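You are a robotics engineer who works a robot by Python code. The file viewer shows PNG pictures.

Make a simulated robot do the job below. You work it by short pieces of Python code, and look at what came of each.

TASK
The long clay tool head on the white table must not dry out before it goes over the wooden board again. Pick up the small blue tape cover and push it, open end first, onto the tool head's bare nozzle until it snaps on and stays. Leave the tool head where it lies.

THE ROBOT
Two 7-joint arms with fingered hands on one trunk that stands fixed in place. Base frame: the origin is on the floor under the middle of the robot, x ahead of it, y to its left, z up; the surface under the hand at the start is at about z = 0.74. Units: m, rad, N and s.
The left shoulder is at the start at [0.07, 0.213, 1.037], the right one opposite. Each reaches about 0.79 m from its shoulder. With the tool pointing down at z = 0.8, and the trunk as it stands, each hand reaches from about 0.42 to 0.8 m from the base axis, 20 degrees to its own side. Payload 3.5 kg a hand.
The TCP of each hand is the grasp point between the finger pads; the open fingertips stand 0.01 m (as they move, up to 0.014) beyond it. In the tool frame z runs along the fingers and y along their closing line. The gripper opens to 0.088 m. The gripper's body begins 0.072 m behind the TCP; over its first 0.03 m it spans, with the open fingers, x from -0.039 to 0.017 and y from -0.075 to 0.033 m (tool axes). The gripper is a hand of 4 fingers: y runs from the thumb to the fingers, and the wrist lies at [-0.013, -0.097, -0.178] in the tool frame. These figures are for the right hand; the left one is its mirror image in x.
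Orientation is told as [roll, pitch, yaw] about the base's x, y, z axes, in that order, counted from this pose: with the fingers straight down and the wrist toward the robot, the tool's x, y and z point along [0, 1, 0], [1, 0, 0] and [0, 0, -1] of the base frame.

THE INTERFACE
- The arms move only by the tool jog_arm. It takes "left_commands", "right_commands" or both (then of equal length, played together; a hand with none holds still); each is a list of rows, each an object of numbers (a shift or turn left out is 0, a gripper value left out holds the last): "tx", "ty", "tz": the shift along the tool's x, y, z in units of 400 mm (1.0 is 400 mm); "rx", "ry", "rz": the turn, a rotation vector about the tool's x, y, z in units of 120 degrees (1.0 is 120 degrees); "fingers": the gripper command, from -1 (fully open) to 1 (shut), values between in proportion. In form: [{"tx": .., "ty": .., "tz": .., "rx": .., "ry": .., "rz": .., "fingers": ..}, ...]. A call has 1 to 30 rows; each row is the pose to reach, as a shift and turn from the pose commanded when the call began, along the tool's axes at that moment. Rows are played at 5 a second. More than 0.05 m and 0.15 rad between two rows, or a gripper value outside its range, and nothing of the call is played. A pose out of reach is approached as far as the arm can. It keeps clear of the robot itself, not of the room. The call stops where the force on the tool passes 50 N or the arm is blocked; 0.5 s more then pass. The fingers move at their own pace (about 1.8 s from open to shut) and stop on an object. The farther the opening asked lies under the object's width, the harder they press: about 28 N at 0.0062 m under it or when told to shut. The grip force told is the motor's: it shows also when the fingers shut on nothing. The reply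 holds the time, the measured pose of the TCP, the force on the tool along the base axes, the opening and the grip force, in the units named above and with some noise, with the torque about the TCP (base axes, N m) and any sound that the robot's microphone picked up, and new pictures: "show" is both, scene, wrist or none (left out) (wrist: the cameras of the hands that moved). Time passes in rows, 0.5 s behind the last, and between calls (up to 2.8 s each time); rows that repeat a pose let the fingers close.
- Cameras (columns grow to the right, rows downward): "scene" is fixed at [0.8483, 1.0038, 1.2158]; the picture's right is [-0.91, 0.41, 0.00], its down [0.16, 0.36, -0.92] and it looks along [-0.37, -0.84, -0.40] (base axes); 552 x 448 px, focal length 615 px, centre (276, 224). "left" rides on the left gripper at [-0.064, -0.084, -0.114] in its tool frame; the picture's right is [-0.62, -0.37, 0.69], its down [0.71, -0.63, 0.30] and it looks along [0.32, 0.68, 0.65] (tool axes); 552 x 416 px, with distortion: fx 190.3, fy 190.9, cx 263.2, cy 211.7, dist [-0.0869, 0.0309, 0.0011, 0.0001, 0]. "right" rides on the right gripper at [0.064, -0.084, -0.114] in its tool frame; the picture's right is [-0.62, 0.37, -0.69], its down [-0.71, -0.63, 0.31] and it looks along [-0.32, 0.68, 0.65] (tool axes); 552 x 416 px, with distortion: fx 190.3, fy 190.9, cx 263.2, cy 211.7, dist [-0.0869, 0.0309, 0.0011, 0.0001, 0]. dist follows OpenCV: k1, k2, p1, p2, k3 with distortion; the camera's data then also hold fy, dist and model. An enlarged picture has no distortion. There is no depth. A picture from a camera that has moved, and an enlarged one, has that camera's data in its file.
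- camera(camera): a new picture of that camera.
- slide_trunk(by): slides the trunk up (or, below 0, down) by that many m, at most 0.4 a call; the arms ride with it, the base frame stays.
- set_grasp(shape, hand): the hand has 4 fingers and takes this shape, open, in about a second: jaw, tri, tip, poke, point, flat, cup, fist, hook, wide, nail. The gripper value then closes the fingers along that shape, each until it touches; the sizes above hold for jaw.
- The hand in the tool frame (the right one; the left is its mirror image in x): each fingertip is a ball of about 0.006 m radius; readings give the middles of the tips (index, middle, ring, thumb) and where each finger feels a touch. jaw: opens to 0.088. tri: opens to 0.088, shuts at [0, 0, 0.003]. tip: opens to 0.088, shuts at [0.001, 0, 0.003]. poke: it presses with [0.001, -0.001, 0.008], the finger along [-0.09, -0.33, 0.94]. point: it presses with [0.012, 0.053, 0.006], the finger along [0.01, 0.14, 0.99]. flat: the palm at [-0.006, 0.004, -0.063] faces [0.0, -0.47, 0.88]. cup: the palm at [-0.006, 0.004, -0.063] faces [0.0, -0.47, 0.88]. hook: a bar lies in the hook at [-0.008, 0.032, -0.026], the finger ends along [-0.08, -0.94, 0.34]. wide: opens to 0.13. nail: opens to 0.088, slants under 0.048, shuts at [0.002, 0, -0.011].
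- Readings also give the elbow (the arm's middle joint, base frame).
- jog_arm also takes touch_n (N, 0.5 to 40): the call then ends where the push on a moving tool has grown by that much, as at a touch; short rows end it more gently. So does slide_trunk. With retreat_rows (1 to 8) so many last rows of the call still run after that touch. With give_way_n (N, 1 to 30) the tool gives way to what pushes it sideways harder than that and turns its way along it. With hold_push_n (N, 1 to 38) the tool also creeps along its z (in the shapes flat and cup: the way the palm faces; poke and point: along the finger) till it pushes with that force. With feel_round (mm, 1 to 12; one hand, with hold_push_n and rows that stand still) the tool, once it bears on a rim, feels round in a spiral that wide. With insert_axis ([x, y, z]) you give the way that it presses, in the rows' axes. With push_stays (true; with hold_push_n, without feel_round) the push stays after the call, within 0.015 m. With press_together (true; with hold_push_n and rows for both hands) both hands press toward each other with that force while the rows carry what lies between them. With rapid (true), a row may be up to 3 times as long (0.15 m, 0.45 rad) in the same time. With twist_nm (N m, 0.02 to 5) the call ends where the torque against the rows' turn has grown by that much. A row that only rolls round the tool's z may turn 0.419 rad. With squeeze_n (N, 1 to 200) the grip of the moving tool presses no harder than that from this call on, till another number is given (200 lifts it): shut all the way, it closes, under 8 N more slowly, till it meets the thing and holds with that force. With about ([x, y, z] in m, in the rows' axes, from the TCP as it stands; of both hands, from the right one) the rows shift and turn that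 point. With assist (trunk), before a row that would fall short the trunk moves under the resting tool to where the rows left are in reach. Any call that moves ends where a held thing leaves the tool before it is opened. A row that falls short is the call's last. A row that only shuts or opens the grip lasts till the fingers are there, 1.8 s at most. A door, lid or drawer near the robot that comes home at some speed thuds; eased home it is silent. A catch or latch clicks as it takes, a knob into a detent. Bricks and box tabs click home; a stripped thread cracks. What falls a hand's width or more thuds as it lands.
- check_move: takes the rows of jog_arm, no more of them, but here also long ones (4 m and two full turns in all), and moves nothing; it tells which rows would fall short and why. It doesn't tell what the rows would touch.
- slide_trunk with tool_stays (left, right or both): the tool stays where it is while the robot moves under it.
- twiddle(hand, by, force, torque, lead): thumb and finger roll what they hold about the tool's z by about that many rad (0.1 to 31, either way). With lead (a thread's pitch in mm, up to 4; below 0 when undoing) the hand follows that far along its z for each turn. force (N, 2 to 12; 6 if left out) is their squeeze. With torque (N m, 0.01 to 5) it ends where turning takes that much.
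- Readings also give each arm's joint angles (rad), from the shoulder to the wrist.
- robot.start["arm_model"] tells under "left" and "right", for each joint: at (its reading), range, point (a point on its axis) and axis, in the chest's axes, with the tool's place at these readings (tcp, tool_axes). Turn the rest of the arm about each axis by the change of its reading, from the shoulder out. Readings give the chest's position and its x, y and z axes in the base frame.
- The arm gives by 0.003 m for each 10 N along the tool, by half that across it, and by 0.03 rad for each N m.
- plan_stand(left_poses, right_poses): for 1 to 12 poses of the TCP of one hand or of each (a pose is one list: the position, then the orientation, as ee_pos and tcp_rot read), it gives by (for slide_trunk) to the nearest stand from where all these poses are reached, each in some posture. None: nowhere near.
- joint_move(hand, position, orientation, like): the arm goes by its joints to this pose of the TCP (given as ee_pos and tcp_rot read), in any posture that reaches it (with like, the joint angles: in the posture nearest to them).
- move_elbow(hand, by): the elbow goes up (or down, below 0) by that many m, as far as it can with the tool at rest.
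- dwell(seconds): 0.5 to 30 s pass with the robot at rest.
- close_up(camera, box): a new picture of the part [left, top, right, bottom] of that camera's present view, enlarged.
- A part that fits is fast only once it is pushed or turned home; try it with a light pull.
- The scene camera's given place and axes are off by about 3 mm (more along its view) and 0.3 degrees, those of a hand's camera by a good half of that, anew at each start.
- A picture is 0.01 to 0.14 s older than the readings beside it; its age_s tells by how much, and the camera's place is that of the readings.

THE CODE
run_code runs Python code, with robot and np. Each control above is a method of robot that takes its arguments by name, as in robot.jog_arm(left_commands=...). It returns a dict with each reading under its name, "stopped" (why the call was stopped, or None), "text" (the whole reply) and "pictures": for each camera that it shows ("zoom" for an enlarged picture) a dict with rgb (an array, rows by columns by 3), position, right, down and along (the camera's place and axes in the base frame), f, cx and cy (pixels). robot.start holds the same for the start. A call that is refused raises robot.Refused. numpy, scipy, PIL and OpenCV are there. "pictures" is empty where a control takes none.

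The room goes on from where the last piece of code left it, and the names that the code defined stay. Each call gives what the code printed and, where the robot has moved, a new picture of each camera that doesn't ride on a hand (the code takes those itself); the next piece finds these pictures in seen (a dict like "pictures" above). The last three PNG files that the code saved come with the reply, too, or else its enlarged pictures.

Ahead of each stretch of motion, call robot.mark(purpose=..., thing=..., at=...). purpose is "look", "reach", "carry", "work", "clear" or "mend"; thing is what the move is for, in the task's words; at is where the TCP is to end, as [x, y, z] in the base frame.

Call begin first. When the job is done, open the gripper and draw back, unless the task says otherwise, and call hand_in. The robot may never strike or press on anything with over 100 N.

Request:
begin()

```text
The code runs in /workdir/runs/start0.
clock: 0.0
left_ee_pos: [0.3185, 0.4625, 0.9594]
left_tcp_rot: [-0.002, 0.002, -0.001]
left_force: [1.0, 0.0, -0.2]
left_wrist_torque: [0.01, 0.03, -0.03]
left_opening: 0.0875
left_grip_force: 0.1
left_shape: jaw
left_fingertips: [[-0.0056, 0.049, 0.002], [0.0084, 0.05, 0.0032], [0.0232, 0.05, -0.0007], [0.0, -0.0499, 0.0015]]
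left_joint angles: [2.787, 0.108, -1.407, 2.168, -1.058, -0.34, -0.747]
left_elbow: [0.1795, 0.2741, 1.3071]
right_ee_pos: [0.523, 0.0754, 0.9734]
right_tcp_rot: [-0.002, 0.002, 0.002]
right_force: [-0.6, -1.0, 0.3]
right_wrist_torque: [-0.01, -0.03, 0.02]
right_opening: 0.0876
right_grip_force: 0.0
right_shape: jaw
right_fingertips: [[0.0052, 0.0489, 0.0023], [-0.0091, 0.0502, 0.0035], [-0.0225, 0.0496, -0.0002], [0.0002, -0.0501, 0.0009]]
right_joint angles: [2.412, -0.176, 1.08, 1.407, 1.079, -0.272, 0.033]
right_elbow: [0.2733, -0.1349, 1.2423]
trunk travel left (down, up): [-0.6, 0.24]
chest position: [0.0018, 0.0023, 1.0362]
chest axes: [[1.0, 0.0, -0.0024], [0.0, 1.0, -0.0017], [0.0024, 0.0017, 1.0]]
at 0 s; pictures: scene
```

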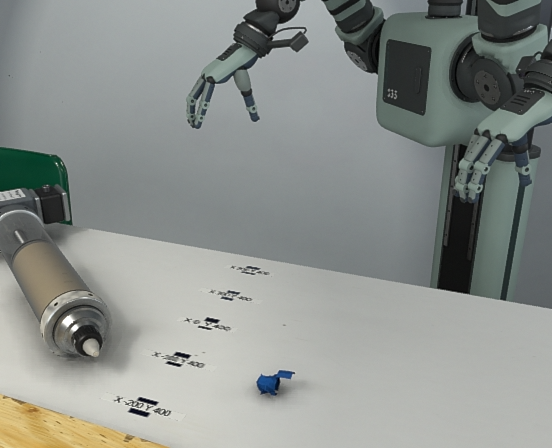

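```python
from PIL import Image
import cv2
def save(p,name,scale=1):
    im=Image.fromarray(np.asarray(p['rgb']).astype(np.uint8))
    if scale!=1: im=im.resize((im.width*scale,im.height*scale),Image.LANCZOS)
    im.save(name)
def meta(p): return {k:v for k,v in p.items() if k!='rgb'}
print(robot.start.keys())
print(robot.start['arm_model'])
S0=robot.start['pictures']['scene']; print(meta(S0))
z1=robot.close_up(camera='scene',box=[230,345,322,420])['pictures']['zoom']; save(z1,'z1.png'); print(meta(z1))
z2=robot.close_up(camera='scene',box=[30,285,130,370])['pictures']['zoom']; save(z2,'z2.png'); print(meta(z2))
L0=robot.camera(camera='left')['pictures']['left']; R0=robot.camera(camera='right')['pictures']['right']
print(meta(L0),meta(R0))
Image.fromarray(np.vstack([L0['rgb'],R0['rgb']])).save('lr.png')
```

```text
dict_keys(['stopped', 'text', 'clock', 'left_ee_pos', 'left_tcp_rot', 'left_force', 'left_wrist_torque', 'left_opening', 'left_grip_force', 'left_shape', 'left_fingertips', 'left_joint angles', 'left_elbow', 'right_ee_pos', 'right_tcp_rot', 'right_force', 'right_wrist_torque', 'right_opening', 'right_grip_force', 'right_shape', 'right_fingertips', 'right_joint angles', 'right_elbow', 'trunk travel left (down, up)', 'chest position', 'chest axes', 'pictures', 'arm_model'])
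{'left': {'at': [2.78729, 0.10838, -1.40726, 2.16735, -1.05802, -0.34016, -0.7477], 'range': [[-1.15192, 2.96706], [-0.40143, 2.56563], [-2.56563, 2.56563], [0.03491, 2.51327], [-1.46608, 1.46608], [-2.00713, 2.00713], [-3.00197, 3.00197]], 'point': [[0.0675, 0.1437, 0.0006], [0.0675, 0.2111, 0.0007], [0.0978, 0.2206, 0.0833], [0.1719, 0.271, 0.2716], [0.1606, 0.4561, 0.1469], [0.2159, 0.4726, 0.1033], [0.2492, 0.4727, 0.0595]], 'axis': [[0.0, -1.0, -0.0017], [-0.9387, -0.0006, 0.3446], [-0.3426, -0.1067, -0.9334], [-0.9323, 0.1614, 0.3238], [0.3486, 0.6395, 0.6852], [0.5415, -0.7342, 0.4097], [-0.6049, -0.0018, 0.7963]], 'slides': [False, False, False, False, False, False, False], 'tcp': [0.3135, 0.4604, -0.0741], 'tool_axes': [[0.0, 1.0, 0.0022], [1.0, 0.0, 0.0039], [0.0039, 0.0022, -1.0]]}, 'right': {'at': [2.41292, -0.1761, 1.08036, 1.40691, 1.07914, -0.27157, 0.03299], 'range': [[-1.15192, 2.96706], [-0.40143, 2.56563], [-2.56563, 2.56563], [0.03491, 2.51327], [-1.46608, 1.46608], [-2.00713, 2.00713], [-3.00197, 3.00197]], 'point': [[0.0675, -0.1471, 0.0001], [0.0675, -0.2146, 0.0], [0.1254, -0.1992, 0.0652], [0.2676, -0.1382, 0.2049], [0.3633, 0.059, 0.1612], [0.4209, 0.0598, 0.1175], [0.4542, 0.0599, 0.0737]], 'axis': [[0.0, -1.0, -0.0017], [0.7476, 0.0011, -0.6641], [0.6538, 0.1739, 0.7364], [-0.7143, 0.4629, 0.5249], [-0.6044, -0.0298, -0.7961], [0.0262, -0.9995, 0.0176], [0.6049, 0.0019, -0.7963]], 'slides': [False, False, False, False, False, False, False], 'tcp': [0.5185, 0.0728, -0.0599], 'tool_axes': [[0.0, 1.0, 0.0024], [1.0, 0.0, 0.0039], [0.0039, 0.0024, -1.0]]}}
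{'position': array([0.8483, 1.0038, 1.2158]), 'right': array([-0.9129,  0.4082,  0.    ]), 'down': array([ 0.1632,  0.365 , -0.9166]), 'along': array([-0.3742, -0.8367, -0.3998]), 'f': 615.4, 'cx': 276.0, 'cy': 224.0, 'age_s': 0.033}
{'position': array([0.8483, 1.0038, 1.2158]), 'right': array([-0.9129,  0.4082,  0.    ]), 'down': array([ 0.1632,  0.365 , -0.9166]), 'along': array([-0.3742, -0.8367, -0.3998]), 'f': 3676.2, 'cx': 276.0, 'cy': -722.8, 'age_s': 0.033}
{'position': array([0.8483, 1.0038, 1.2158]), 'right': array([-0.9129,  0.4082,  0.    ]), 'down': array([ 0.1632,  0.365 , -0.9166]), 'along': array([-0.3742, -0.8367, -0.3998]), 'f': 3243.7, 'cx': 1309.0, 'cy': -321.5, 'age_s': 0.033}
{'position': array([0.2347, 0.4004, 1.0731]), 'right': array([-0.3685, -0.6222, -0.6907]), 'down': array([-0.6305,  0.7132, -0.3062]), 'along': array([ 0.6832,  0.3227, -0.6551]), 'f': 190.3, 'cx': 263.2, 'cy': 211.7, 'fy': 190.9, 'dist': array([-0.0869,  0.0309,  0.0011,  0.0001,  0.    ]), 'model': 'radial', 'age_s': 0.047} {'position': array([0.4397, 0.1407, 1.0874]), 'right': array([ 0.371 , -0.6189,  0.6923]), 'down': array([-0.6292, -0.7159, -0.3028]), 'along': array([ 0.683 , -0.3233, -0.655 ]), 'f': 190.3, 'cx': 263.2, 'cy': 211.7, 'fy': 190.9, 'dist': array([-0.0869,  0.0309,  0.0011,  0.0001,  0.    ]), 'model': 'radial', 'age_s': 0.037}
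at 0 s; pictures: z1.png, z2.png, lr.png
```

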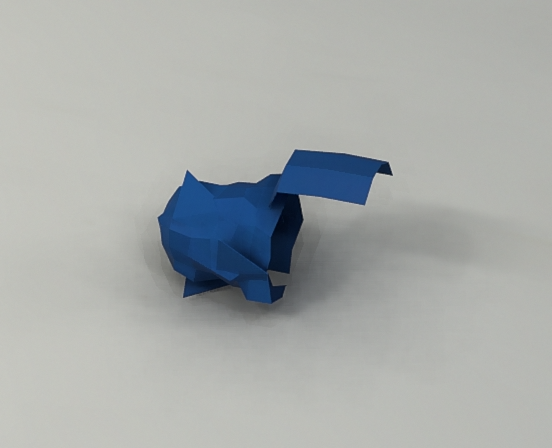

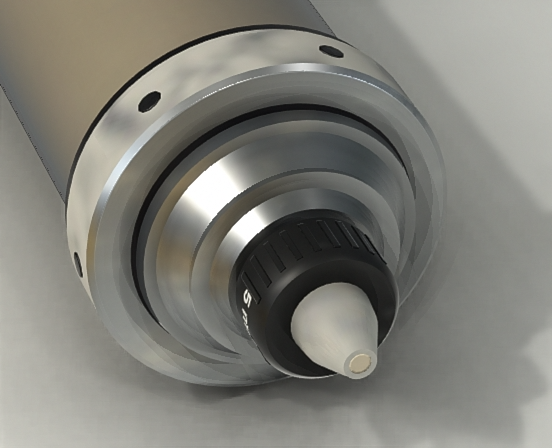

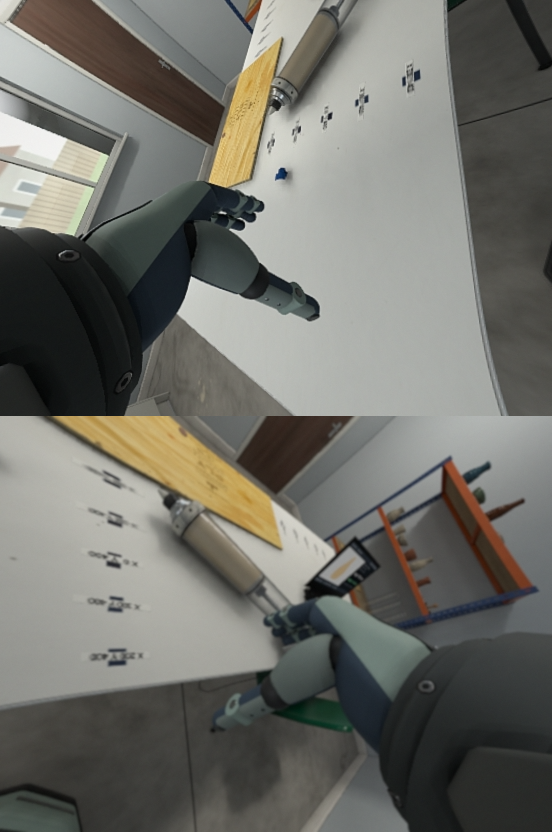

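```python
def ray(p,u,v):
    if 'dist' in p and p.get('dist') is not None:
        K=np.array([[p['f'],0,p['cx']],[0,p.get('fy',p['f']),p['cy']],[0,0,1]])
        x,y=cv2.undistortPoints(np.array([[[u,v]]],float),K,np.array(p['dist'],float))[0,0]
    else:
        x,y=(u-p['cx'])/p['f'],(v-p['cy'])/p.get('fy',p['f'])
    d=x*np.array(p['right'])+y*np.array(p['down'])+np.array(p['along'])
    return np.array(p['position'],float),d/np.linalg.norm(d)
def proj(p,X):
    X=np.array(X,float)-p['position']
    c=np.array([X@p['right'],X@p['down'],X@p['along']])
    x,y=c[0]/c[2],c[1]/c[2]
    if 'dist' in p and p.get('dist') is not None:
        k1,k2,p1,p2,k3=p['dist']; r2=x*x+y*y; s=1+k1*r2+k2*r2*r2+k3*r2**3
        x,y=x*s+2*p1*x*y+p2*(r2+2*x*x), y*s+p1*(r2+2*y*y)+2*p2*x*y
    return np.array([p['cx']+p['f']*x,p['cy']+p.get('fy',p['f'])*y])
def tri(*rays):
    A=np.zeros((3,3));b=np.zeros(3)
    for o,d in rays:
        M=np.eye(3)-np.outer(d,d);A+=M;b+=M@o
    X=np.linalg.solve(A,b)
    return X,[float(np.linalg.norm(np.cross(X-o,d))) for o,d in rays]
def onz(r,z):
    o,d=r; return o+d*(z-o[2])/d[2]
np.set_printoptions(precision=4,suppress=True)
print(onz(ray(z1,230,245),0.75))
print(tri(ray(z1,230,240),ray(L0,281,174)))
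print(tri(ray(z2,360,362),ray(L0,270,113),ray(R0,160,491-416)))
zl1=robot.close_up(camera='left',box=[258,154,306,192])['pictures']['zoom']; save(zl1,'zl1.png'); print(meta(zl1))
zl2=robot.close_up(camera='left',box=[245,65,320,125])['pictures']['zoom']; save(zl2,'zl2.png'); print(meta(zl2))
zr2=robot.close_up(camera='right',box=[140,55,230,125])['pictures']['zoom']; save(zr2,'zr2.png'); print(meta(zr2))
```

```text
[0.6159 0.462  0.75  ]
(array([0.6149, 0.4604, 0.7495]), [0.0003745867134572986, 0.000374586713457253])
(array([0.7952, 0.3568, 0.7808]), [0.0011768205134169642, 0.0025777202760181774, 0.0017421686970127742])
{'position': array([0.2347, 0.4004, 1.0731]), 'right': array([-0.3685, -0.6222, -0.6907]), 'down': array([-0.6305,  0.7132, -0.3062]), 'along': array([ 0.6832,  0.3227, -0.6551]), 'f': 2051.9, 'cx': 70.7, 'cy': 628.6, 'age_s': 0.047}
{'position': array([0.2347, 0.4004, 1.0731]), 'right': array([-0.3685, -0.6222, -0.6907]), 'down': array([-0.6305,  0.7132, -0.3062]), 'along': array([ 0.6832,  0.3227, -0.6551]), 'f': 1204.5, 'cx': 147.4, 'cy': 974.7, 'age_s': 0.047}
{'position': array([0.4397, 0.1407, 1.0874]), 'right': array([ 0.371 , -0.6189,  0.6923]), 'down': array([-0.6292, -0.7159, -0.3028]), 'along': array([ 0.683 , -0.3233, -0.655 ]), 'f': 1010.5, 'cx': 714.8, 'cy': 886.1, 'age_s': 0.037}
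at 0 s; pictures: zl1.png, zl2.png, zr2.png
```

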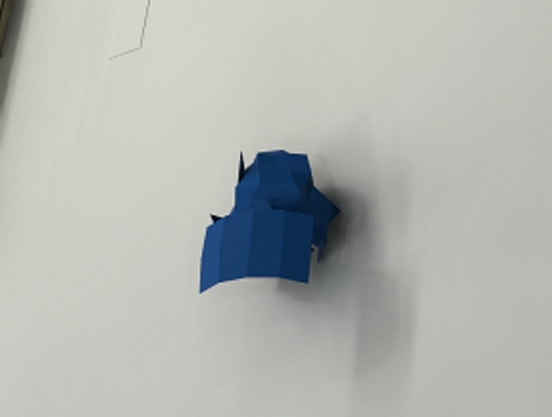

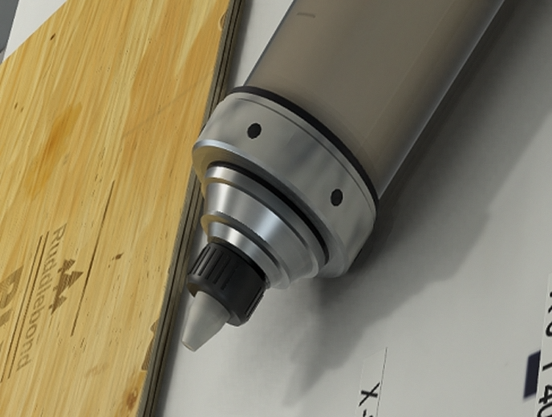

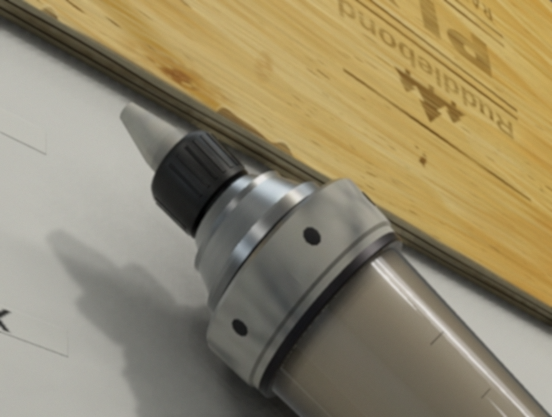

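```python
print('tip',tri(ray(z2,360,363),ray(zl2,188,347),ray(zr2,126,108)))
print('hole A', tri(ray(z2,149,102),ray(zl2,254,131)), tri(ray(z2,330,51),ray(zl2,336,198)),tri(ray(z2,330,51),ray(zl2,254,131)))
print(tri(ray(z2,330,51),ray(zl2,254,131),ray(zr2,312,236)))
zs3=robot.close_up(camera='scene',box=[0,170,240,400])['pictures']['zoom']; save(zs3,'zs3.png')
zl3=robot.close_up(camera='left',box=[240,0,400,130])['pictures']['zoom']; save(zl3,'zl3.png')
zr3=robot.close_up(camera='right',box=[130,50,340,230])['pictures']['zoom']; save(zr3,'zr3.png')
```

```text
tip (array([0.7948, 0.3604, 0.7812]), [0.00047439462786746315, 0.001235060843401811, 0.00148981866074095])
hole A (array([0.8264, 0.273 , 0.8053]), [0.004140959008944812, 0.004140959008944783]) (array([0.7777, 0.2699, 0.793 ]), [0.017674923473905976, 0.01767492347390598]) (array([0.7857, 0.2835, 0.8198]), [0.00023993042663386586, 0.00023993042663377848])
(array([0.7854, 0.2824, 0.8186]), [0.0002591135213277995, 0.0016417363724884396, 0.001765375548489984])
at 0 s; pictures: zs3.png, zl3.png, zr3.png
```

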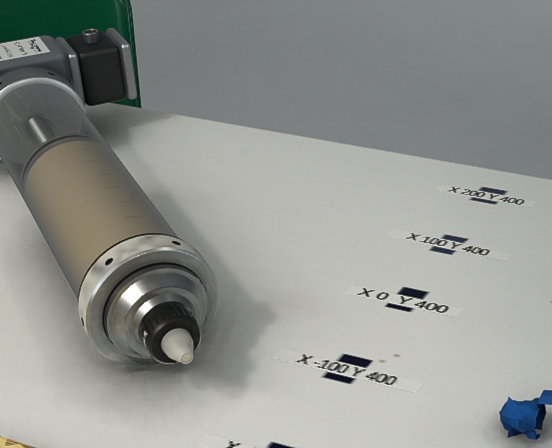

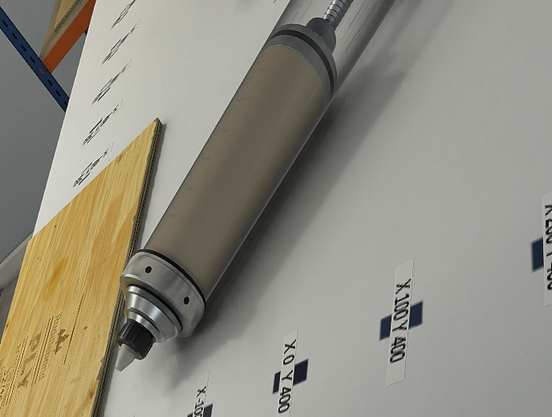

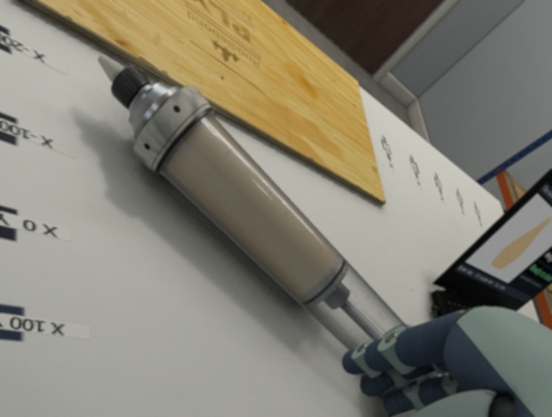

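```python
def plane(p,a,b):
    o,d1=ray(p,*a);_,d2=ray(p,*b);n=np.cross(d1,d2);return o,n/np.linalg.norm(n)
pl=[plane(zl3,(146,250),(263,48)),plane(zl3,(205,298),(333,92)),plane(zr3,(213,110),(344,260)),plane(zr3,(162,177),(303,302)),plane(zs3,(23,180),(79,292)),plane(zs3,(100,143),(171,236))]
N=np.array([n for o,n in pl]);u,s,vt=np.linalg.svd(N);print(s,vt[-1]); ax=vt[-1]*np.sign(vt[-1][1]);print(np.degrees(np.arctan2(ax[1],ax[0])))
tip=np.array([0.7948,0.3604,0.7812])
print([ (tip-o)@n for o,n in pl])
# cover
print('flap corners')
for a,b in [((364,205),(200,294)),((392,175),(307,284)),((276,193),(209,228)),((295,150),(313,215)),((188,170),(241,150)),((184,297),(211,215)),((272,303),(211,215))]:
    print(a,b,tri(ray(z1,*a),ray(zl1,*b)))
z1b=robot.close_up(camera='scene',box=[250,360,302,402])['pictures']['zoom']; save(z1b,'z1b.png',2); print(meta(z1b))
zl1b=robot.close_up(camera='left',box=[268,163,296,184])['pictures']['zoom']; save(zl1b,'zl1b.png',2); print(meta(zl1b))
```

```text
[2.0472 1.344  0.0517] [ 0.1559 -0.9877  0.0123]
98.96969695494185
[np.float64(0.035418118106461956), np.float64(-0.03490516086027209), np.float64(0.04229066183850993), np.float64(-0.0456201293126777), np.float64(-0.037960943414526306), np.float64(0.03578376729224797)]
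flap corners
(364, 205) (200, 294) (array([0.5955, 0.4797, 0.766 ]), [0.00030791455552882645, 0.0003079145555287042])
(392, 175) (307, 284) (array([0.5807, 0.4616, 0.756 ]), [0.0004667733347671609, 0.00046677333476723636])
(276, 193) (209, 228) (array([0.6091, 0.4685, 0.7652]), [0.00031936780295212653, 0.00031936780295197626])
(295, 150) (313, 215) (array([0.5952, 0.4492, 0.7569]), [0.0010572746838953832, 0.0010572746838955198])
(188, 170) (241, 150) (array([0.6209, 0.4515, 0.7629]), [0.0006680835172720857, 0.0006680835172720506])
(184, 297) (211, 215) (array([0.6303, 0.4701, 0.7491]), [0.0012934194713072086, 0.0012934194713071449])
(272, 303) (211, 215) (array([0.6188, 0.4735, 0.7521]), [0.008173950484268597, 0.008173950484268614])
{'position': array([0.8483, 1.0038, 1.2158]), 'right': array([-0.9129,  0.4082,  0.    ]), 'down': array([ 0.1632,  0.365 , -0.9166]), 'along': array([-0.3742, -0.8367, -0.3998]), 'f': 6533.1, 'cx': 276.0, 'cy': -1442.6, 'age_s': 0.033}
{'position': array([0.2347, 0.4004, 1.0731]), 'right': array([-0.3685, -0.6222, -0.6907]), 'down': array([-0.6305,  0.7132, -0.3062]), 'along': array([ 0.6832,  0.3227, -0.6551]), 'f': 2279.2, 'cx': 48.7, 'cy': 667.4, 'age_s': 0.047}
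at 0 s; pictures: z1b.png, zl1b.png
```

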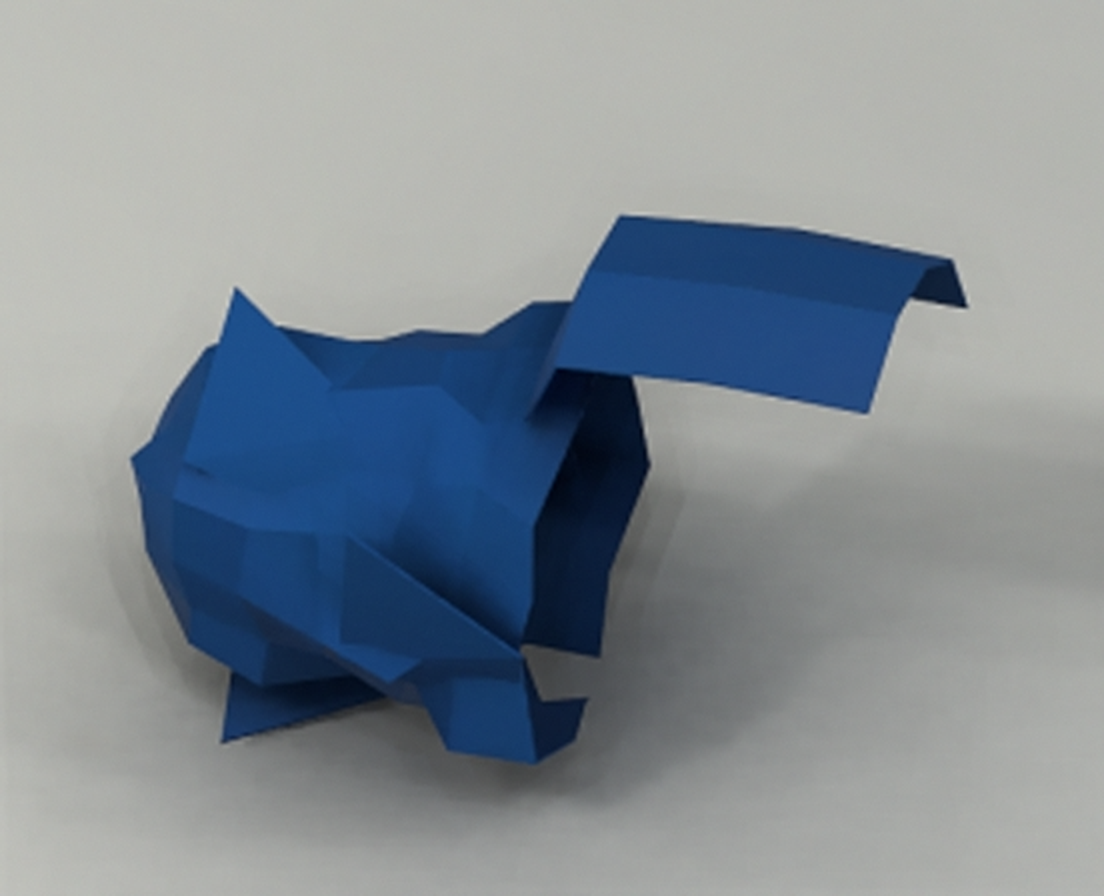

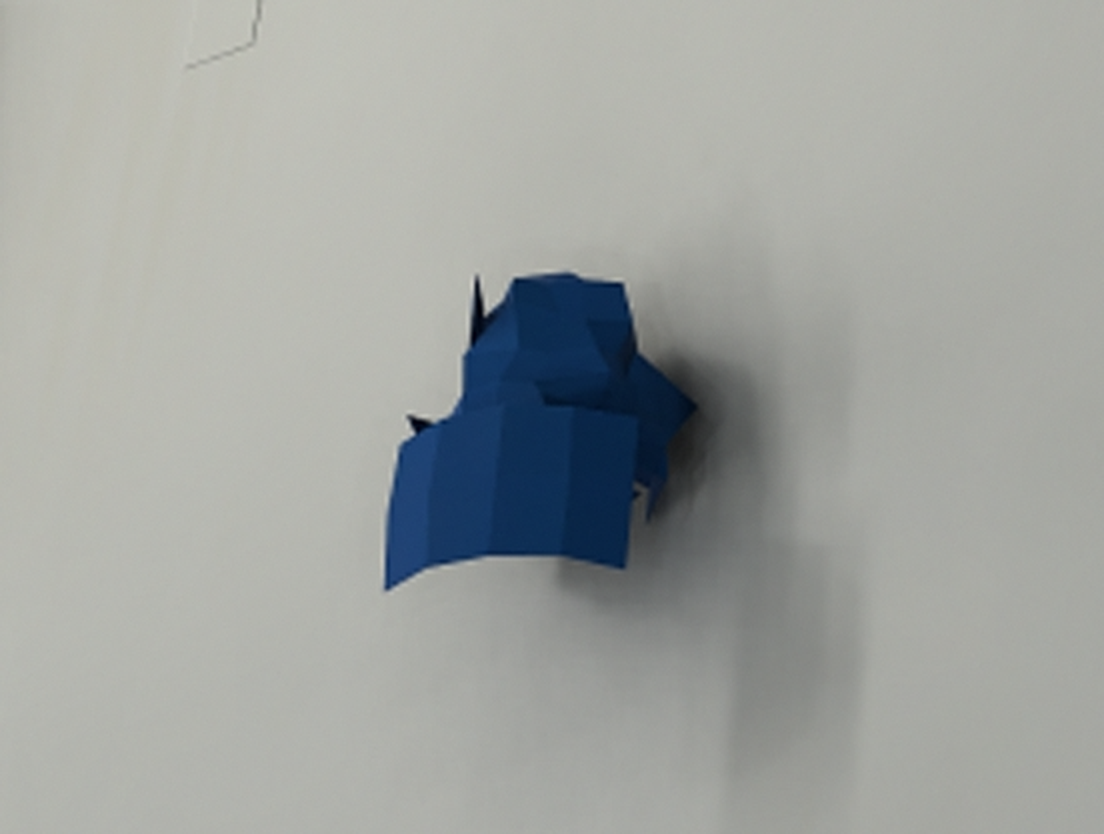

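```python
from scipy.spatial.transform import Rotation as Rot
from scipy.optimize import least_squares
AM=robot.start['arm_model']['left']
q0=np.array(AM['at']); rng=np.array(AM['range']); PT=np.array(AM['point']); AXS=np.array(AM['axis']); AXS/=np.linalg.norm(AXS,axis=1)[:,None]
TCP0=np.array(AM['tcp']); TA0=np.array(AM['tool_axes']).T
CH=np.array(robot.start['chest position']); CA=np.array(robot.start['chest axes']).T
R_REF=np.array([[0,1,0],[1,0,0],[0,0,-1]],float).T
def rotm(a,t):
    K=np.array([[0,-a[2],a[1]],[a[2],0,-a[0]],[-a[1],a[0],0]]);return np.eye(3)+np.sin(t)*K+(1-np.cos(t))*K@K
def fk(q,dz=0,full=False):
    R=np.eye(3);t=np.zeros(3);pts=[];axs=[]
    for i in range(7):
        pts.append(R@PT[i]+t);axs.append(R@AXS[i])
        Ri=rotm(AXS[i],q[i]-q0[i]); ti=PT[i]-Ri@PT[i]
        t=R@ti+t;R=R@Ri
    off=CH+np.array([0,0,dz])
    p=CA@(R@TCP0+t)+off; Rt=CA@R@TA0
    if full: return p,Rt,np.array(pts)@CA.T+off,np.array(axs)@CA.T
    return p,Rt
print(fk(q0))
def ik(p,R,dz,qi,iters=80,marg=0.05):
    q=np.clip(np.array(qi,float),rng[:,0]+marg,rng[:,1]-marg)
    for k in range(iters):
        pp,RR,pts,axs=fk(q,dz,True)
        e=np.r_[p-pp,0.2*Rot.from_matrix(R@RR.T).as_rotvec()]
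        if np.linalg.norm(e)<2e-4: break
        J=np.vstack([np.cross(axs,pp-pts).T,0.2*axs.T])
        act=np.ones(7,bool)
        for _ in range(3):
            Ja=J*act; dq=Ja.T@np.linalg.solve(Ja@Ja.T+4e-4*np.eye(6),e)
            bad=((q+dq<rng[:,0]+marg)&(q<=rng[:,0]+marg+1e-6))|((q+dq>rng[:,1]-marg)&(q>=rng[:,1]-marg-1e-6))
            if not bad.any(): break
            act&=~bad
        m=np.abs(dq).max()
        if m>0.4: dq*=0.4/m
        q=np.clip(q+dq,rng[:,0]+marg,rng[:,1]-marg)
    return q,np.linalg.norm(e)
def rpy2R(r): return Rot.from_euler('xyz',r).as_matrix()@R_REF
def R2rpy(R): return Rot.from_matrix(R@R_REF.T).as_euler('xyz')
Z=np.array([0,0,1.])
def poseR(a,sgn,theta,phi):
    # a: direction of the cover's open end; sgn=+1: open end toward tool +x ; theta: tool z leans toward the open end; phi: roll about a
    x=sgn*a; z=-Z-( -Z@x)*x; z/=np.linalg.norm(z); y=np.cross(z,x)
    R=np.c_[x,y,z]
    R=R@rotm([0,1,0],sgn*theta)
    return rotm(sgn*a,phi)@R
a_c=np.array([np.cos(np.radians(140)),np.sin(np.radians(140)),0]); a_n=np.array([0.156,-0.988,0]);a_n/=np.linalg.norm(a_n)
Pc=np.array([0.615,0.460,0.751]); Pn=np.array([0.795,0.36,0.781])
rs=np.random.RandomState(0)
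seeds=[q0]+[rng[:,0]+(rng[:,1]-rng[:,0])*rs.rand(7) for _ in range(5)]
def best(p,R,dz):
    b=None
    for s in seeds:
        q,e=ik(p,R,dz,s,50)
        if b is None or e<b[1]: b=(q,e)
        if e<5e-4: break
    return b
import time;t0=time.time()
for sgn in (1,-1):
  for nm,P,a,phis in (('grasp',Pc,a_c,(-30,-15,0,15,30)),('place',Pn,a_n,(-90,-70,-50,-30,0,30,50))):
    print('sgn',sgn,nm,phis)
    for th in (-40,-20,0,20,40):
        print(th,[round(best(P,poseR(a,sgn,np.radians(th),np.radians(ph)),-0.08)[1]*1000) for ph in phis])
print(time.time()-t0)
print(poseR(a_n,1,0,np.radians(-60)))
```

```text
(array([0.3151, 0.4626, 0.9606]), array([[ 0.    ,  1.    ,  0.0015],
       [ 1.    ,  0.    ,  0.0005],
       [ 0.0005,  0.0015, -1.    ]]))
sgn 1 grasp (-30, -15, 0, 15, 30)
-40 [0, 0, 0, 0, 0]
-20 [0, 0, 0, 0, 0]
0 [0, 0, 0, 0, 4]
20 [0, 0, 0, 0, 43]
40 [0, 0, 0, 10, 40]
sgn 1 place (-90, -70, -50, -30, 0, 30, 50)
-40 [259, 265, 258, 239, 196, 132, 91]
-20 [295, 308, 284, 248, 190, 116, 67]
0 [341, 349, 299, 253, 181, 109, 63]
20 [329, 334, 303, 256, 185, 116, 67]
40 [279, 293, 281, 249, 189, 133, 88]
sgn -1 grasp (-30, -15, 0, 15, 30)
-40 [103, 81, 56, 20, 0]
-20 [126, 99, 61, 28, 0]
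0 [140, 113, 80, 44, 6]
20 [163, 131, 98, 68, 35]
40 [181, 149, 125, 94, 69]
sgn -1 place (-90, -70, -50, -30, 0, 30, 50)
-40 [55, 21, 1, 4, 46, 106, 155]
-20 [36, 0, 0, 0, 42, 115, 166]
0 [30, 0, 0, 0, 43, 118, 165]
20 [46, 8, 0, 0, 49, 116, 164]
40 [79, 45, 27, 30, 57, 113, 154]
7.976770401000977
[[ 0.156  -0.4939 -0.8554]
 [-0.9878 -0.078  -0.1351]
 [ 0.      0.866  -0.5   ]]
at 0 s; pictures: none, as the robot has not moved
```

```python
print(np.linalg.norm(PT[3]-PT[1]),np.linalg.norm(PT[4]-PT[3]),np.linalg.norm(PT[5]-PT[4]),np.linalg.norm(PT[6]-PT[5]),np.linalg.norm(TCP0-PT[6]))
for dz in (0,-0.1,-0.2):
  for sgn,nm,P,a,phis in ((1,'place',Pn,a_n,(60,70,80,90,100,110)),(-1,'grasp',Pc,a_c,(15,20,25,30,35,40)),(-1,'place',Pn,a_n,(-70,-60,-50,-40,-30,-20,-10))):
    print('dz',dz,'sgn',sgn,nm,phis)
    for th in (-30,-15,0,15,30):
        print(th,[round(best(P,poseR(a,sgn,np.radians(th),np.radians(ph)),dz)[1]*1000) for ph in phis])
```

```text
0.2964357940600291 0.2234721235411701 0.07232772635718616 0.0550212686149638 0.1487774848557402
dz 0 sgn 1 place (60, 70, 80, 90, 100, 110)
-30 [68, 49, 33, 25, 18, 18]
-15 [52, 29, 13, 2, 0, 0]
0 [41, 23, 4, 0, 0, 0]
15 [46, 27, 9, 0, 0, 0]
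30 [61, 42, 29, 18, 13, 15]
dz 0 sgn -1 grasp (15, 20, 25, 30, 35, 40)
-30 [29, 16, 4, 0, 0, 0]
-15 [36, 22, 9, 0, 0, 0]
0 [49, 36, 42, 10, 0, 0]
15 [66, 53, 43, 32, 21, 9]
30 [87, 75, 68, 58, 48, 38]
dz 0 sgn -1 place (-70, -60, -50, -40, -30, -20, -10)
-30 [34, 19, 8, 5, 8, 19, 33]
-15 [25, 4, 0, 0, 0, 9, 27]
0 [19, 2, 0, 0, 0, 9, 30]
15 [35, 17, 6, 3, 7, 19, 38]
30 [51, 40, 30, 26, 28, 34, 49]
dz -0.1 sgn 1 place (60, 70, 80, 90, 100, 110)
-30 [56, 42, 21, 6, 0, 0]
-15 [45, 21, 0, 0, 0, 0]
0 [40, 13, 0, 0, 0, 0]
15 [39, 18, 0, 0, 0, 0]
30 [54, 34, 15, 1, 0, 0]
dz -0.1 sgn -1 grasp (15, 20, 25, 30, 35, 40)
-30 [22, 9, 0, 0, 0, 0]
-15 [33, 17, 4, 0, 0, 0]
0 [44, 32, 30, 6, 0, 0]
15 [62, 50, 38, 32, 15, 4]
30 [82, 72, 60, 51, 41, 34]
dz -0.1 sgn -1 place (-70, -60, -50, -40, -30, -20, -10)
-30 [0, 0, 0, 0, 0, 4, 25]
-15 [0, 0, 0, 0, 0, 0, 22]
0 [0, 0, 0, 0, 0, 0, 20]
15 [0, 0, 0, 0, 0, 6, 29]
30 [20, 8, 3, 2, 8, 20, 35]
dz -0.2 sgn 1 place (60, 70, 80, 90, 100, 110)
-30 [62, 45, 23, 4, 0, 0]
-15 [52, 28, 3, 0, 0, 0]
0 [44, 21, 0, 0, 0, 0]
15 [47, 24, 0, 0, 0, 0]
30 [60, 38, 17, 0, 0, 0]
dz -0.2 sgn -1 grasp (15, 20, 25, 30, 35, 40)
-30 [26, 15, 4, 0, 0, 0]
-15 [39, 27, 12, 1, 0, 0]
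0 [52, 40, 30, 15, 3, 0]
15 [66, 57, 46, 35, 49, 10]
30 [84, 78, 65, 56, 47, 37]
dz -0.2 sgn -1 place (-70, -60, -50, -40, -30, -20, -10)
-30 [0, 0, 0, 0, 0, 6, 27]
-15 [0, 0, 0, 0, 0, 2, 28]
0 [0, 0, 0, 0, 0, 2, 30]
15 [0, 0, 0, 0, 0, 8, 34]
30 [0, 0, 0, 0, 4, 19, 37]
at 0 s; pictures: none, as the robot has not moved
```

```python
def ikpath(poses,dz,qs):
    q=qs.copy();out=[]
    for p,R in poses:
        q,e=ik(p,R,dz,q,60); out.append((q.copy(),e))
    return out
def interp(p0,R0,p1,R1,n):
    rv=Rot.from_matrix(R1@R0.T).as_rotvec()
    return [(p0+(p1-p0)*t,Rot.from_rotvec(rv*t).as_matrix()@R0) for t in np.linspace(0,1,n+1)[1:]]
def Ry(y): return rpy2R([0,0,np.radians(y)])
for dz in (-0.06,-0.12):
  for P2,y1 in (([0.58,0.38,0.752],108),([0.55,0.38,0.752],108),([0.56,0.33,0.752],102),([0.53,0.40,0.752],112)):
    P2=np.array(P2)
    ps=np.array([0.3185,0.4625,0.9594+dz])
    keys=[(ps,Ry(0)),(Pc,Ry(50)),(P2,Ry(y1)),(P2+Z*.04,Ry(y1-90)),(P2,Ry(y1-180)),(Pn,poseR(a_n,-1,0,np.radians(-42)))]
    q=q0.copy();print('dz',dz,P2,y1)
    for k in range(len(keys)-1):
        o=ikpath(interp(*keys[k],*keys[k+1],10),dz,q);q=o[-1][0]
        print('  ',np.round(q,2),'maxerr',round(max(e for _,e in o)*1000,1),'elbow',fk(q,dz,True)[2][3])
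# table
zs4=robot.close_up(camera='scene',box=[130,300,250,400])['pictures']['zoom']; save(zs4,'zs4.png',2)
zl4=robot.close_up(camera='left',box=[280,95,350,148])['pictures']['zoom']; save(zl4,'zl4.png',2)
print(onz(ray(L0,460,125),0.74),onz(ray(L0,480,300),0.74),onz(ray(S0,400,282),0.74))
```

```text
dz -0.06 [0.58  0.38  0.752] 108
   [ 1.98 -0.01 -0.73  1.25 -0.26 -0.28  0.87] maxerr 0.1 elbow [0.3483 0.2302 1.0752]
   [ 1.93 -0.16 -0.52  1.07  0.18 -1.07  1.63] maxerr 0.1 elbow [0.3529 0.1803 1.056 ]
   [ 2.22 -0.11 -0.74  1.63 -0.56  0.    0.33] maxerr 0.1 elbow [0.3171 0.2006 1.1386]
   [ 1.67  0.66  0.31  0.45 -0.96 -1.27 -0.94] maxerr 0.2 elbow [0.3086 0.3883 0.9721]
   [ 1.74  0.25 -0.04  0.79 -0.1   0.43 -0.06] maxerr 0.2 elbow [0.3558 0.2866 0.997 ]
dz -0.06 [0.55  0.38  0.752] 108
   [ 1.98 -0.01 -0.73  1.25 -0.26 -0.28  0.87] maxerr 0.1 elbow [0.3483 0.2302 1.0752]
   [ 2.02 -0.2  -0.5   1.28  0.16 -0.95  1.66] maxerr 0.0 elbow [0.3431 0.1677 1.0805]
   [ 2.28 -0.12 -0.74  1.77 -0.56  0.06  0.25] maxerr 0.1 elbow [0.3069 0.1972 1.1529]
   [ 1.76  0.65 -0.09  0.55 -1.34 -0.97 -0.69] maxerr 0.2 elbow [0.3044 0.3931 0.9933]
   [ 1.74  0.27  0.02  0.79 -0.1   0.43 -0.13] maxerr 0.1 elbow [0.3542 0.2928 0.9965]
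dz -0.06 [0.56  0.33  0.752] 102
   [ 1.98 -0.01 -0.73  1.25 -0.26 -0.28  0.87] maxerr 0.1 elbow [0.3483 0.2302 1.0752]
   [ 2.04 -0.3  -0.46  1.31  0.15 -0.94  1.67] maxerr 0.0 elbow [0.3351 0.1377 1.0836]
   [ 2.33 -0.16 -0.61  1.8  -0.5   0.05  0.2 ] maxerr 0.1 elbow [0.2984 0.183  1.162 ]
   [ 1.77  0.53 -0.16  0.58 -1.38 -0.9  -0.68] maxerr 0.2 elbow [0.3222 0.3663 0.9995]
   [ 1.74  0.28  0.05  0.79 -0.1   0.42 -0.16] maxerr 0.1 elbow [0.3536 0.2951 0.9962]
dz -0.06 [0.53  0.4   0.752] 112
   [ 1.98 -0.01 -0.73  1.25 -0.26 -0.28  0.87] maxerr 0.1 elbow [0.3483 0.2302 1.0752]
   [ 2.04 -0.17 -0.51  1.34  0.17 -0.93  1.68] maxerr 0.0 elbow [0.3416 0.1768 1.0876]
   [ 2.31 -0.1  -0.76  1.83 -0.54  0.08  0.25] maxerr 0.1 elbow [0.3025 0.2046 1.1592]
   [ 1.87  0.61 -0.42  0.7  -1.42 -0.72 -0.69] maxerr 0.2 elbow [0.3015 0.3924 1.0203]
   [ 1.74  0.28  0.05  0.79 -0.1   0.42 -0.16] maxerr 0.1 elbow [0.3536 0.2949 0.9962]
dz -0.12 [0.58  0.38  0.752] 108
   [ 2.09 -0.03 -0.79  1.26 -0.34 -0.37  0.86] maxerr 0.2 elbow [0.3357 0.2242 1.046 ]
   [ 2.04 -0.19 -0.59  1.09  0.09 -1.15  1.64] maxerr 0.1 elbow [0.3416 0.1741 1.0266]
   [ 2.33 -0.13 -0.8   1.6  -0.63 -0.13  0.34] maxerr 0.1 elbow [0.2972 0.1945 1.105 ]
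   [ 1.8   0.67  0.32  0.49 -0.97 -1.37 -0.87] maxerr 0.2 elbow [0.3053 0.3906 0.9442]
   [ 1.89  0.13 -0.31  0.9  -0.12  0.4   0.2 ] maxerr 0.2 elbow [0.3547 0.2597 0.9816]
dz -0.12 [0.55  0.38  0.752] 108
   [ 2.09 -0.03 -0.79  1.26 -0.34 -0.37  0.86] maxerr 0.2 elbow [0.3357 0.2242 1.046 ]
   [ 2.13 -0.24 -0.58  1.3   0.06 -1.04  1.65] maxerr 0.0 elbow [0.3287 0.1588 1.0491]
   [ 2.39 -0.15 -0.8   1.75 -0.63 -0.08  0.27] maxerr 0.1 elbow [0.2843 0.1885 1.119 ]
   [ 1.92  0.66 -0.04  0.62 -1.31 -1.12 -0.64] maxerr 0.2 elbow [0.2965 0.3963 0.9693]
   [ 1.91  0.24 -0.08  0.9  -0.1   0.38 -0.06] maxerr 0.2 elbow [0.3488 0.2851 0.9841]
dz -0.12 [0.56  0.33  0.752] 102
   [ 2.09 -0.03 -0.79  1.26 -0.34 -0.37  0.86] maxerr 0.2 elbow [0.3357 0.2242 1.046 ]
   [ 2.15 -0.34 -0.53  1.33  0.04 -1.03  1.67] maxerr 0.0 elbow [0.3194 0.1296 1.0517]
   [ 2.49 -0.14 -0.59  1.78 -0.48 -0.11  0.18] maxerr 0.2 elbow [0.2674 0.1877 1.1354]
   [ 1.95  0.55 -0.08  0.69 -1.31 -1.06 -0.68] maxerr 0.1 elbow [0.3121 0.3705 0.9814]
   [ 1.91  0.28  0.    0.91 -0.09  0.38 -0.14] maxerr 0.2 elbow [0.3467 0.2936 0.9834]
dz -0.12 [0.53  0.4   0.752] 112
   [ 2.09 -0.03 -0.79  1.26 -0.34 -0.37  0.86] maxerr 0.2 elbow [0.3357 0.2242 1.046 ]
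   [ 2.15 -0.22 -0.6   1.36  0.07 -1.03  1.67] maxerr 0.0 elbow [0.3267 0.1663 1.0557]
   [ 2.42 -0.14 -0.83  1.81 -0.6  -0.07  0.26] maxerr 0.1 elbow [0.2789 0.1937 1.125 ]
   [ 2.03  0.64 -0.35  0.74 -1.41 -0.89 -0.63] maxerr 0.2 elbow [0.289  0.3968 0.9936]
   [ 1.91  0.25 -0.05  0.9  -0.1   0.38 -0.09] maxerr 0.2 elbow [0.348  0.2884 0.9839]
[0.388  0.2139 0.74  ] [0.2205 0.384  0.74  ] [0.3171 0.2991 0.74  ]
at 0 s; pictures: zs4.png, zl4.png
```

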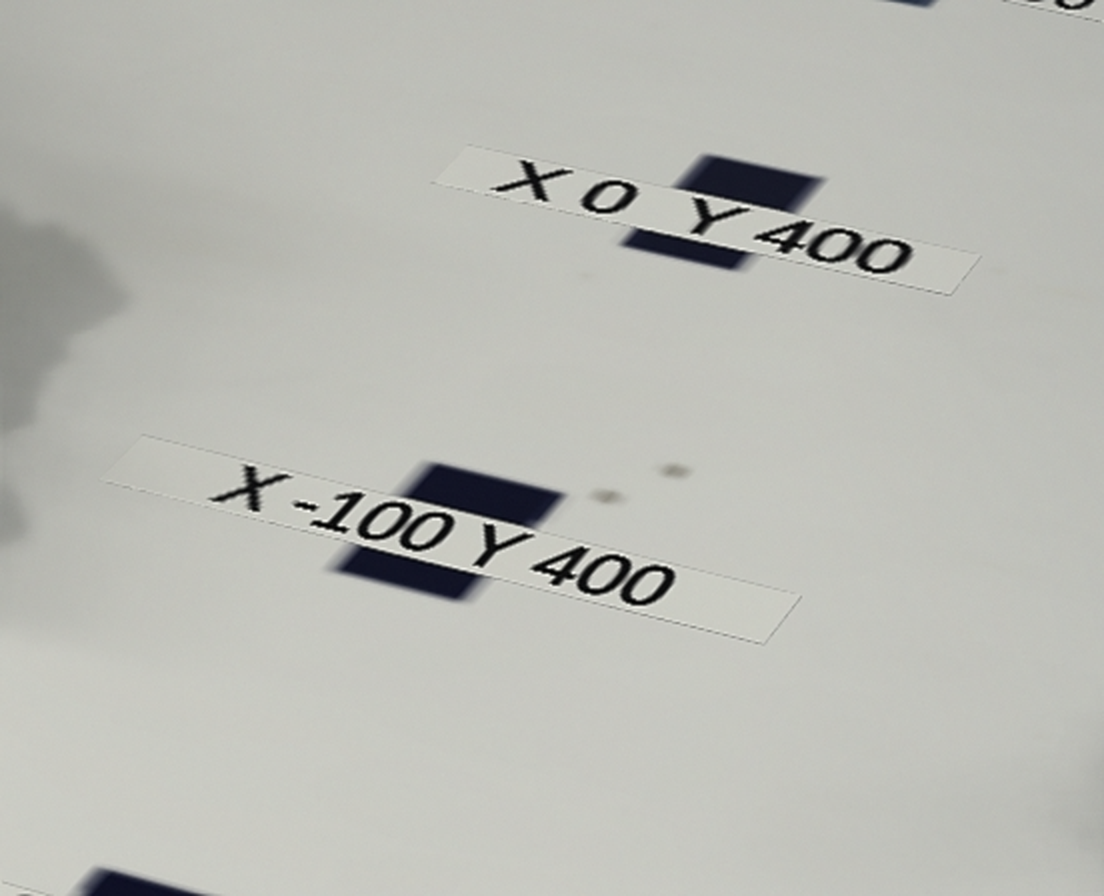

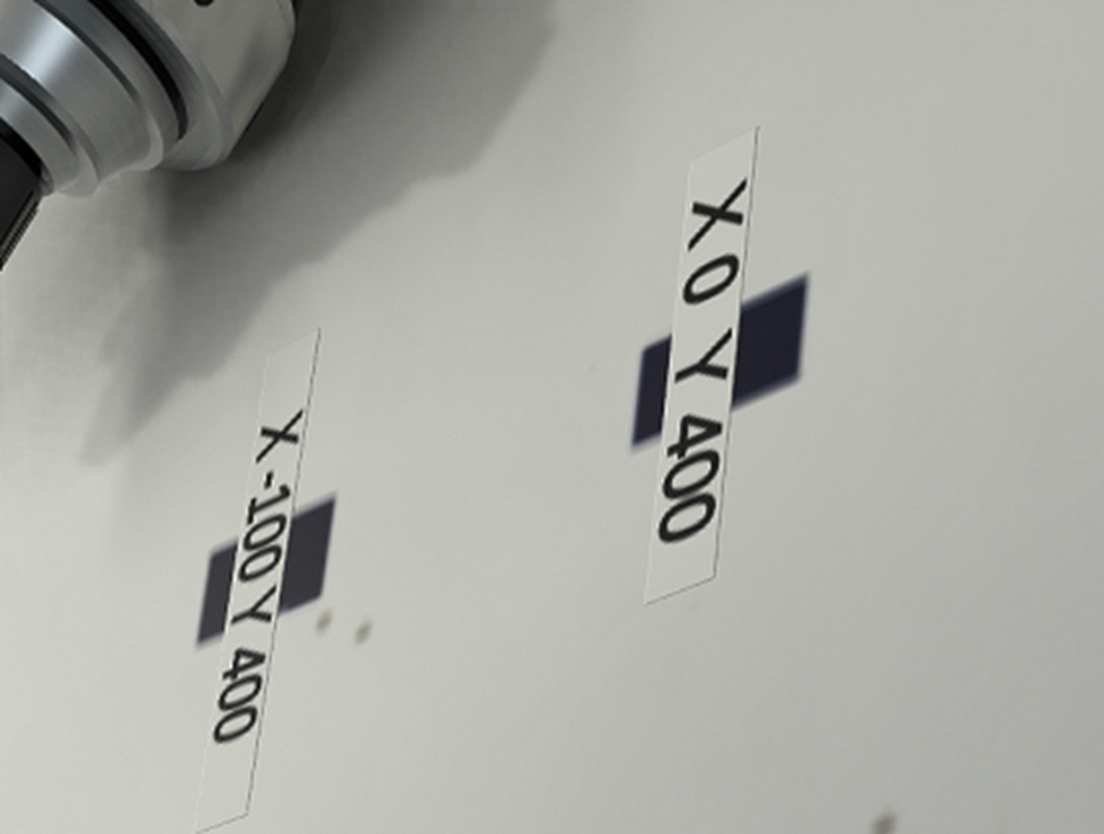

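```python
for a,b in [((980,255),(715,578)),((952,295),(645,604)),((467,145),(758,127)),((801,595),(248,815)),((765,645),(197,831)),((142,435),(319,329)),((675,470),(363,632))]:
    print(tri(ray(zs4,a[0]/2,a[1]/2),ray(zl4,b[0]/2,b[1]/2)))
for dz in (-0.10,):
  for P2,y1 in (([0.56,0.39,0.752],115),([0.56,0.39,0.752],122),([0.55,0.40,0.752],122),([0.55,0.38,0.752],128)):
    P2=np.array(P2)
    ps=np.array([0.3185,0.4625,0.9594+dz])
    keys=[(ps,Ry(0)),(Pc,Ry(50)),(P2,Ry(y1)),(P2+Z*.04,Ry(y1-90)),(P2,Ry(y1-180)),(Pn,poseR(a_n,-1,0,np.radians(-42)))]
    q=q0.copy();print('dz',dz,P2,y1)
    for k in range(len(keys)-1):
        o=ikpath(interp(*keys[k],*keys[k+1],10),dz,q);q=o[-1][0]
        print('  ',np.round(q,2),'maxerr',round(max(e for _,e in o)*1000,1),'elbow',fk(q,dz,True)[2][3])
P2=np.array([0.56,0.39,0.752])
def pl(p,R): return [float(v) for v in np.r_[p,R2rpy(R)]]
r=robot.plan_stand(left_poses=[pl(Pc,Ry(50)),pl(P2,Ry(120)),pl(P2,Ry(-60)),pl(Pn+a_n*0.012,poseR(a_n,-1,0,np.radians(-42))),pl(Pn-a_n*0.05,poseR(a_n,-1,0,np.radians(-42)))]);print(r['text'] if isinstance(r,dict) else r)
```

```text
(array([0.5991, 0.3141, 0.738 ]), [0.0008974490299975021, 0.0008974490299976081])
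(array([0.6072, 0.3227, 0.7383]), [0.0011495050619372417, 0.0011495050619370825])
(array([0.6635, 0.2509, 0.7385]), [0.00099877244494207, 0.0009987724449421144])
(array([0.6532, 0.3855, 0.738 ]), [0.0005401086515721857, 0.0005401086515721625])
(array([0.6615, 0.3935, 0.7378]), [0.0009361725496923613, 0.0009361725496921021])
(array([0.7297, 0.3098, 0.7388]), [0.000638735928759562, 0.0006387359287596732])
(array([0.6603, 0.3496, 0.7383]), [0.0007597517739641118, 0.0007597517739640105])
dz -0.1 [0.56  0.39  0.752] 115
   [ 2.06 -0.03 -0.77  1.27 -0.31 -0.34  0.86] maxerr 0.2 elbow [0.3401 0.2256 1.0564]
   [ 2.03 -0.16 -0.56  1.14  0.14 -1.15  1.7 ] maxerr 0.0 elbow [0.3437 0.1804 1.0435]
   [ 2.33 -0.16 -0.78  1.71 -0.53 -0.07  0.4 ] maxerr 0.1 elbow [0.2969 0.1873 1.1245]
   [ 1.86  0.65 -0.13  0.55 -1.34 -0.97 -0.55] maxerr 0.2 elbow [0.3002 0.3954 0.9742]
   [ 1.86  0.21 -0.12  0.88 -0.1   0.41  0.  ] maxerr 0.2 elbow [0.3532 0.2799 0.9897]
dz -0.1 [0.56  0.39  0.752] 122
   [ 2.06 -0.03 -0.77  1.27 -0.31 -0.34  0.86] maxerr 0.2 elbow [0.3401 0.2256 1.0564]
   [ 1.99 -0.13 -0.54  1.04  0.19 -1.27  1.76] maxerr 0.1 elbow [0.3484 0.1901 1.0334]
   [ 2.33 -0.19 -0.75  1.72 -0.45 -0.11  0.53] maxerr 0.1 elbow [0.2965 0.1761 1.1231]
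   [ 1.95  0.54 -0.51  0.7  -1.39 -0.61 -0.49] maxerr 0.2 elbow [0.3074 0.3763 1.0044]
   [ 1.86  0.21 -0.13  0.88 -0.1   0.41  0.01] maxerr 0.2 elbow [0.3534 0.2792 0.9897]
dz -0.1 [0.55  0.4   0.752] 122
   [ 2.06 -0.03 -0.77  1.27 -0.31 -0.34  0.86] maxerr 0.2 elbow [0.3401 0.2256 1.0564]
   [ 2.02 -0.13 -0.55  1.11  0.17 -1.22  1.75] maxerr 0.1 elbow [0.3457 0.1912 1.0411]
   [ 2.34 -0.18 -0.77  1.74 -0.46 -0.09  0.49] maxerr 0.1 elbow [0.2945 0.1817 1.1265]
   [ 1.98  0.55 -0.54  0.75 -1.4  -0.61 -0.53] maxerr 0.1 elbow [0.3031 0.38   1.0101]
   [ 1.86  0.22 -0.12  0.88 -0.1   0.41 -0.01] maxerr 0.2 elbow [0.353  0.2807 0.9897]
dz -0.1 [0.55  0.38  0.752] 128
   [ 2.06 -0.03 -0.77  1.27 -0.31 -0.34  0.86] maxerr 0.2 elbow [0.3401 0.2256 1.0564]
   [ 2.   -0.13 -0.51  1.05  0.22 -1.32  1.83] maxerr 0.1 elbow [0.3474 0.1884 1.036 ]
   [ 2.36 -0.25 -0.72  1.77 -0.38 -0.13  0.63] maxerr 0.1 elbow [0.2901 0.1583 1.1264]
   [ 2.08  0.4  -0.69  1.05 -1.3  -0.44 -0.6 ] maxerr 0.1 elbow [0.3113 0.3443 1.0467]
   [ 1.85  0.21 -0.14  0.88 -0.1   0.41  0.02] maxerr 0.1 elbow [0.3536 0.278  0.9897]
by: -0.2
at 0 s; pictures: scene
```

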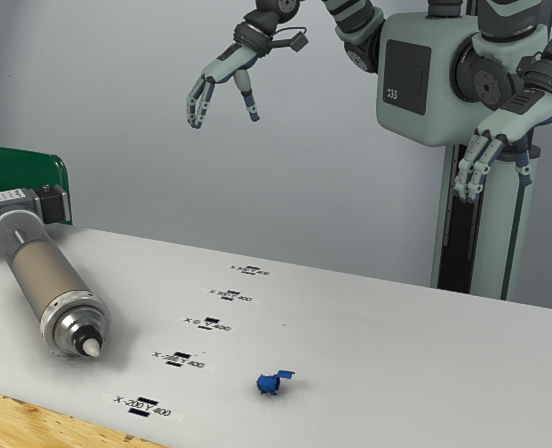

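```python
def ps_(L): 
    r=robot.plan_stand(left_poses=L); return r.get('by')
print('g1',ps_([pl(Pc,Ry(50))]))
for P2 in ([0.56,0.39,0.752],[0.55,0.38,0.752],[0.54,0.38,0.752]):
    for y1 in (115,122,128):
        print(P2,y1,ps_([pl(np.array(P2),Ry(y1))]),ps_([pl(np.array(P2),Ry(y1-180))]))
for ph in (-30,-40,-45,-50,-55,-60):
    print(ph,[ps_([pl(Pn+a_n*d,poseR(a_n,-1,np.radians(th),np.radians(ph)))]) for d in (0.012,-0.05) for th in (0,-8)])
```

```text
g1 -0.1
[0.56, 0.39, 0.752] 115 -0.1 -0.1
[0.56, 0.39, 0.752] 122 -0.1 -0.1
[0.56, 0.39, 0.752] 128 -0.1 -0.1
[0.55, 0.38, 0.752] 115 -0.1 -0.1
[0.55, 0.38, 0.752] 122 -0.1 -0.1
[0.55, 0.38, 0.752] 128 -0.1 -0.1
[0.54, 0.38, 0.752] 115 -0.1 -0.1
[0.54, 0.38, 0.752] 122 -0.1 -0.1
[0.54, 0.38, 0.752] 128 -0.1 -0.1
-30 [None, None, None, None]
-40 [-0.2, -0.2, -0.2, -0.2]
-45 [-0.2, -0.2, -0.2, -0.2]
-50 [-0.2, -0.2, -0.2, -0.2]
-55 [-0.2, -0.2, -0.2, -0.2]
-60 [-0.2, -0.2, -0.2, -0.2]
at 0 s; pictures: scene
```

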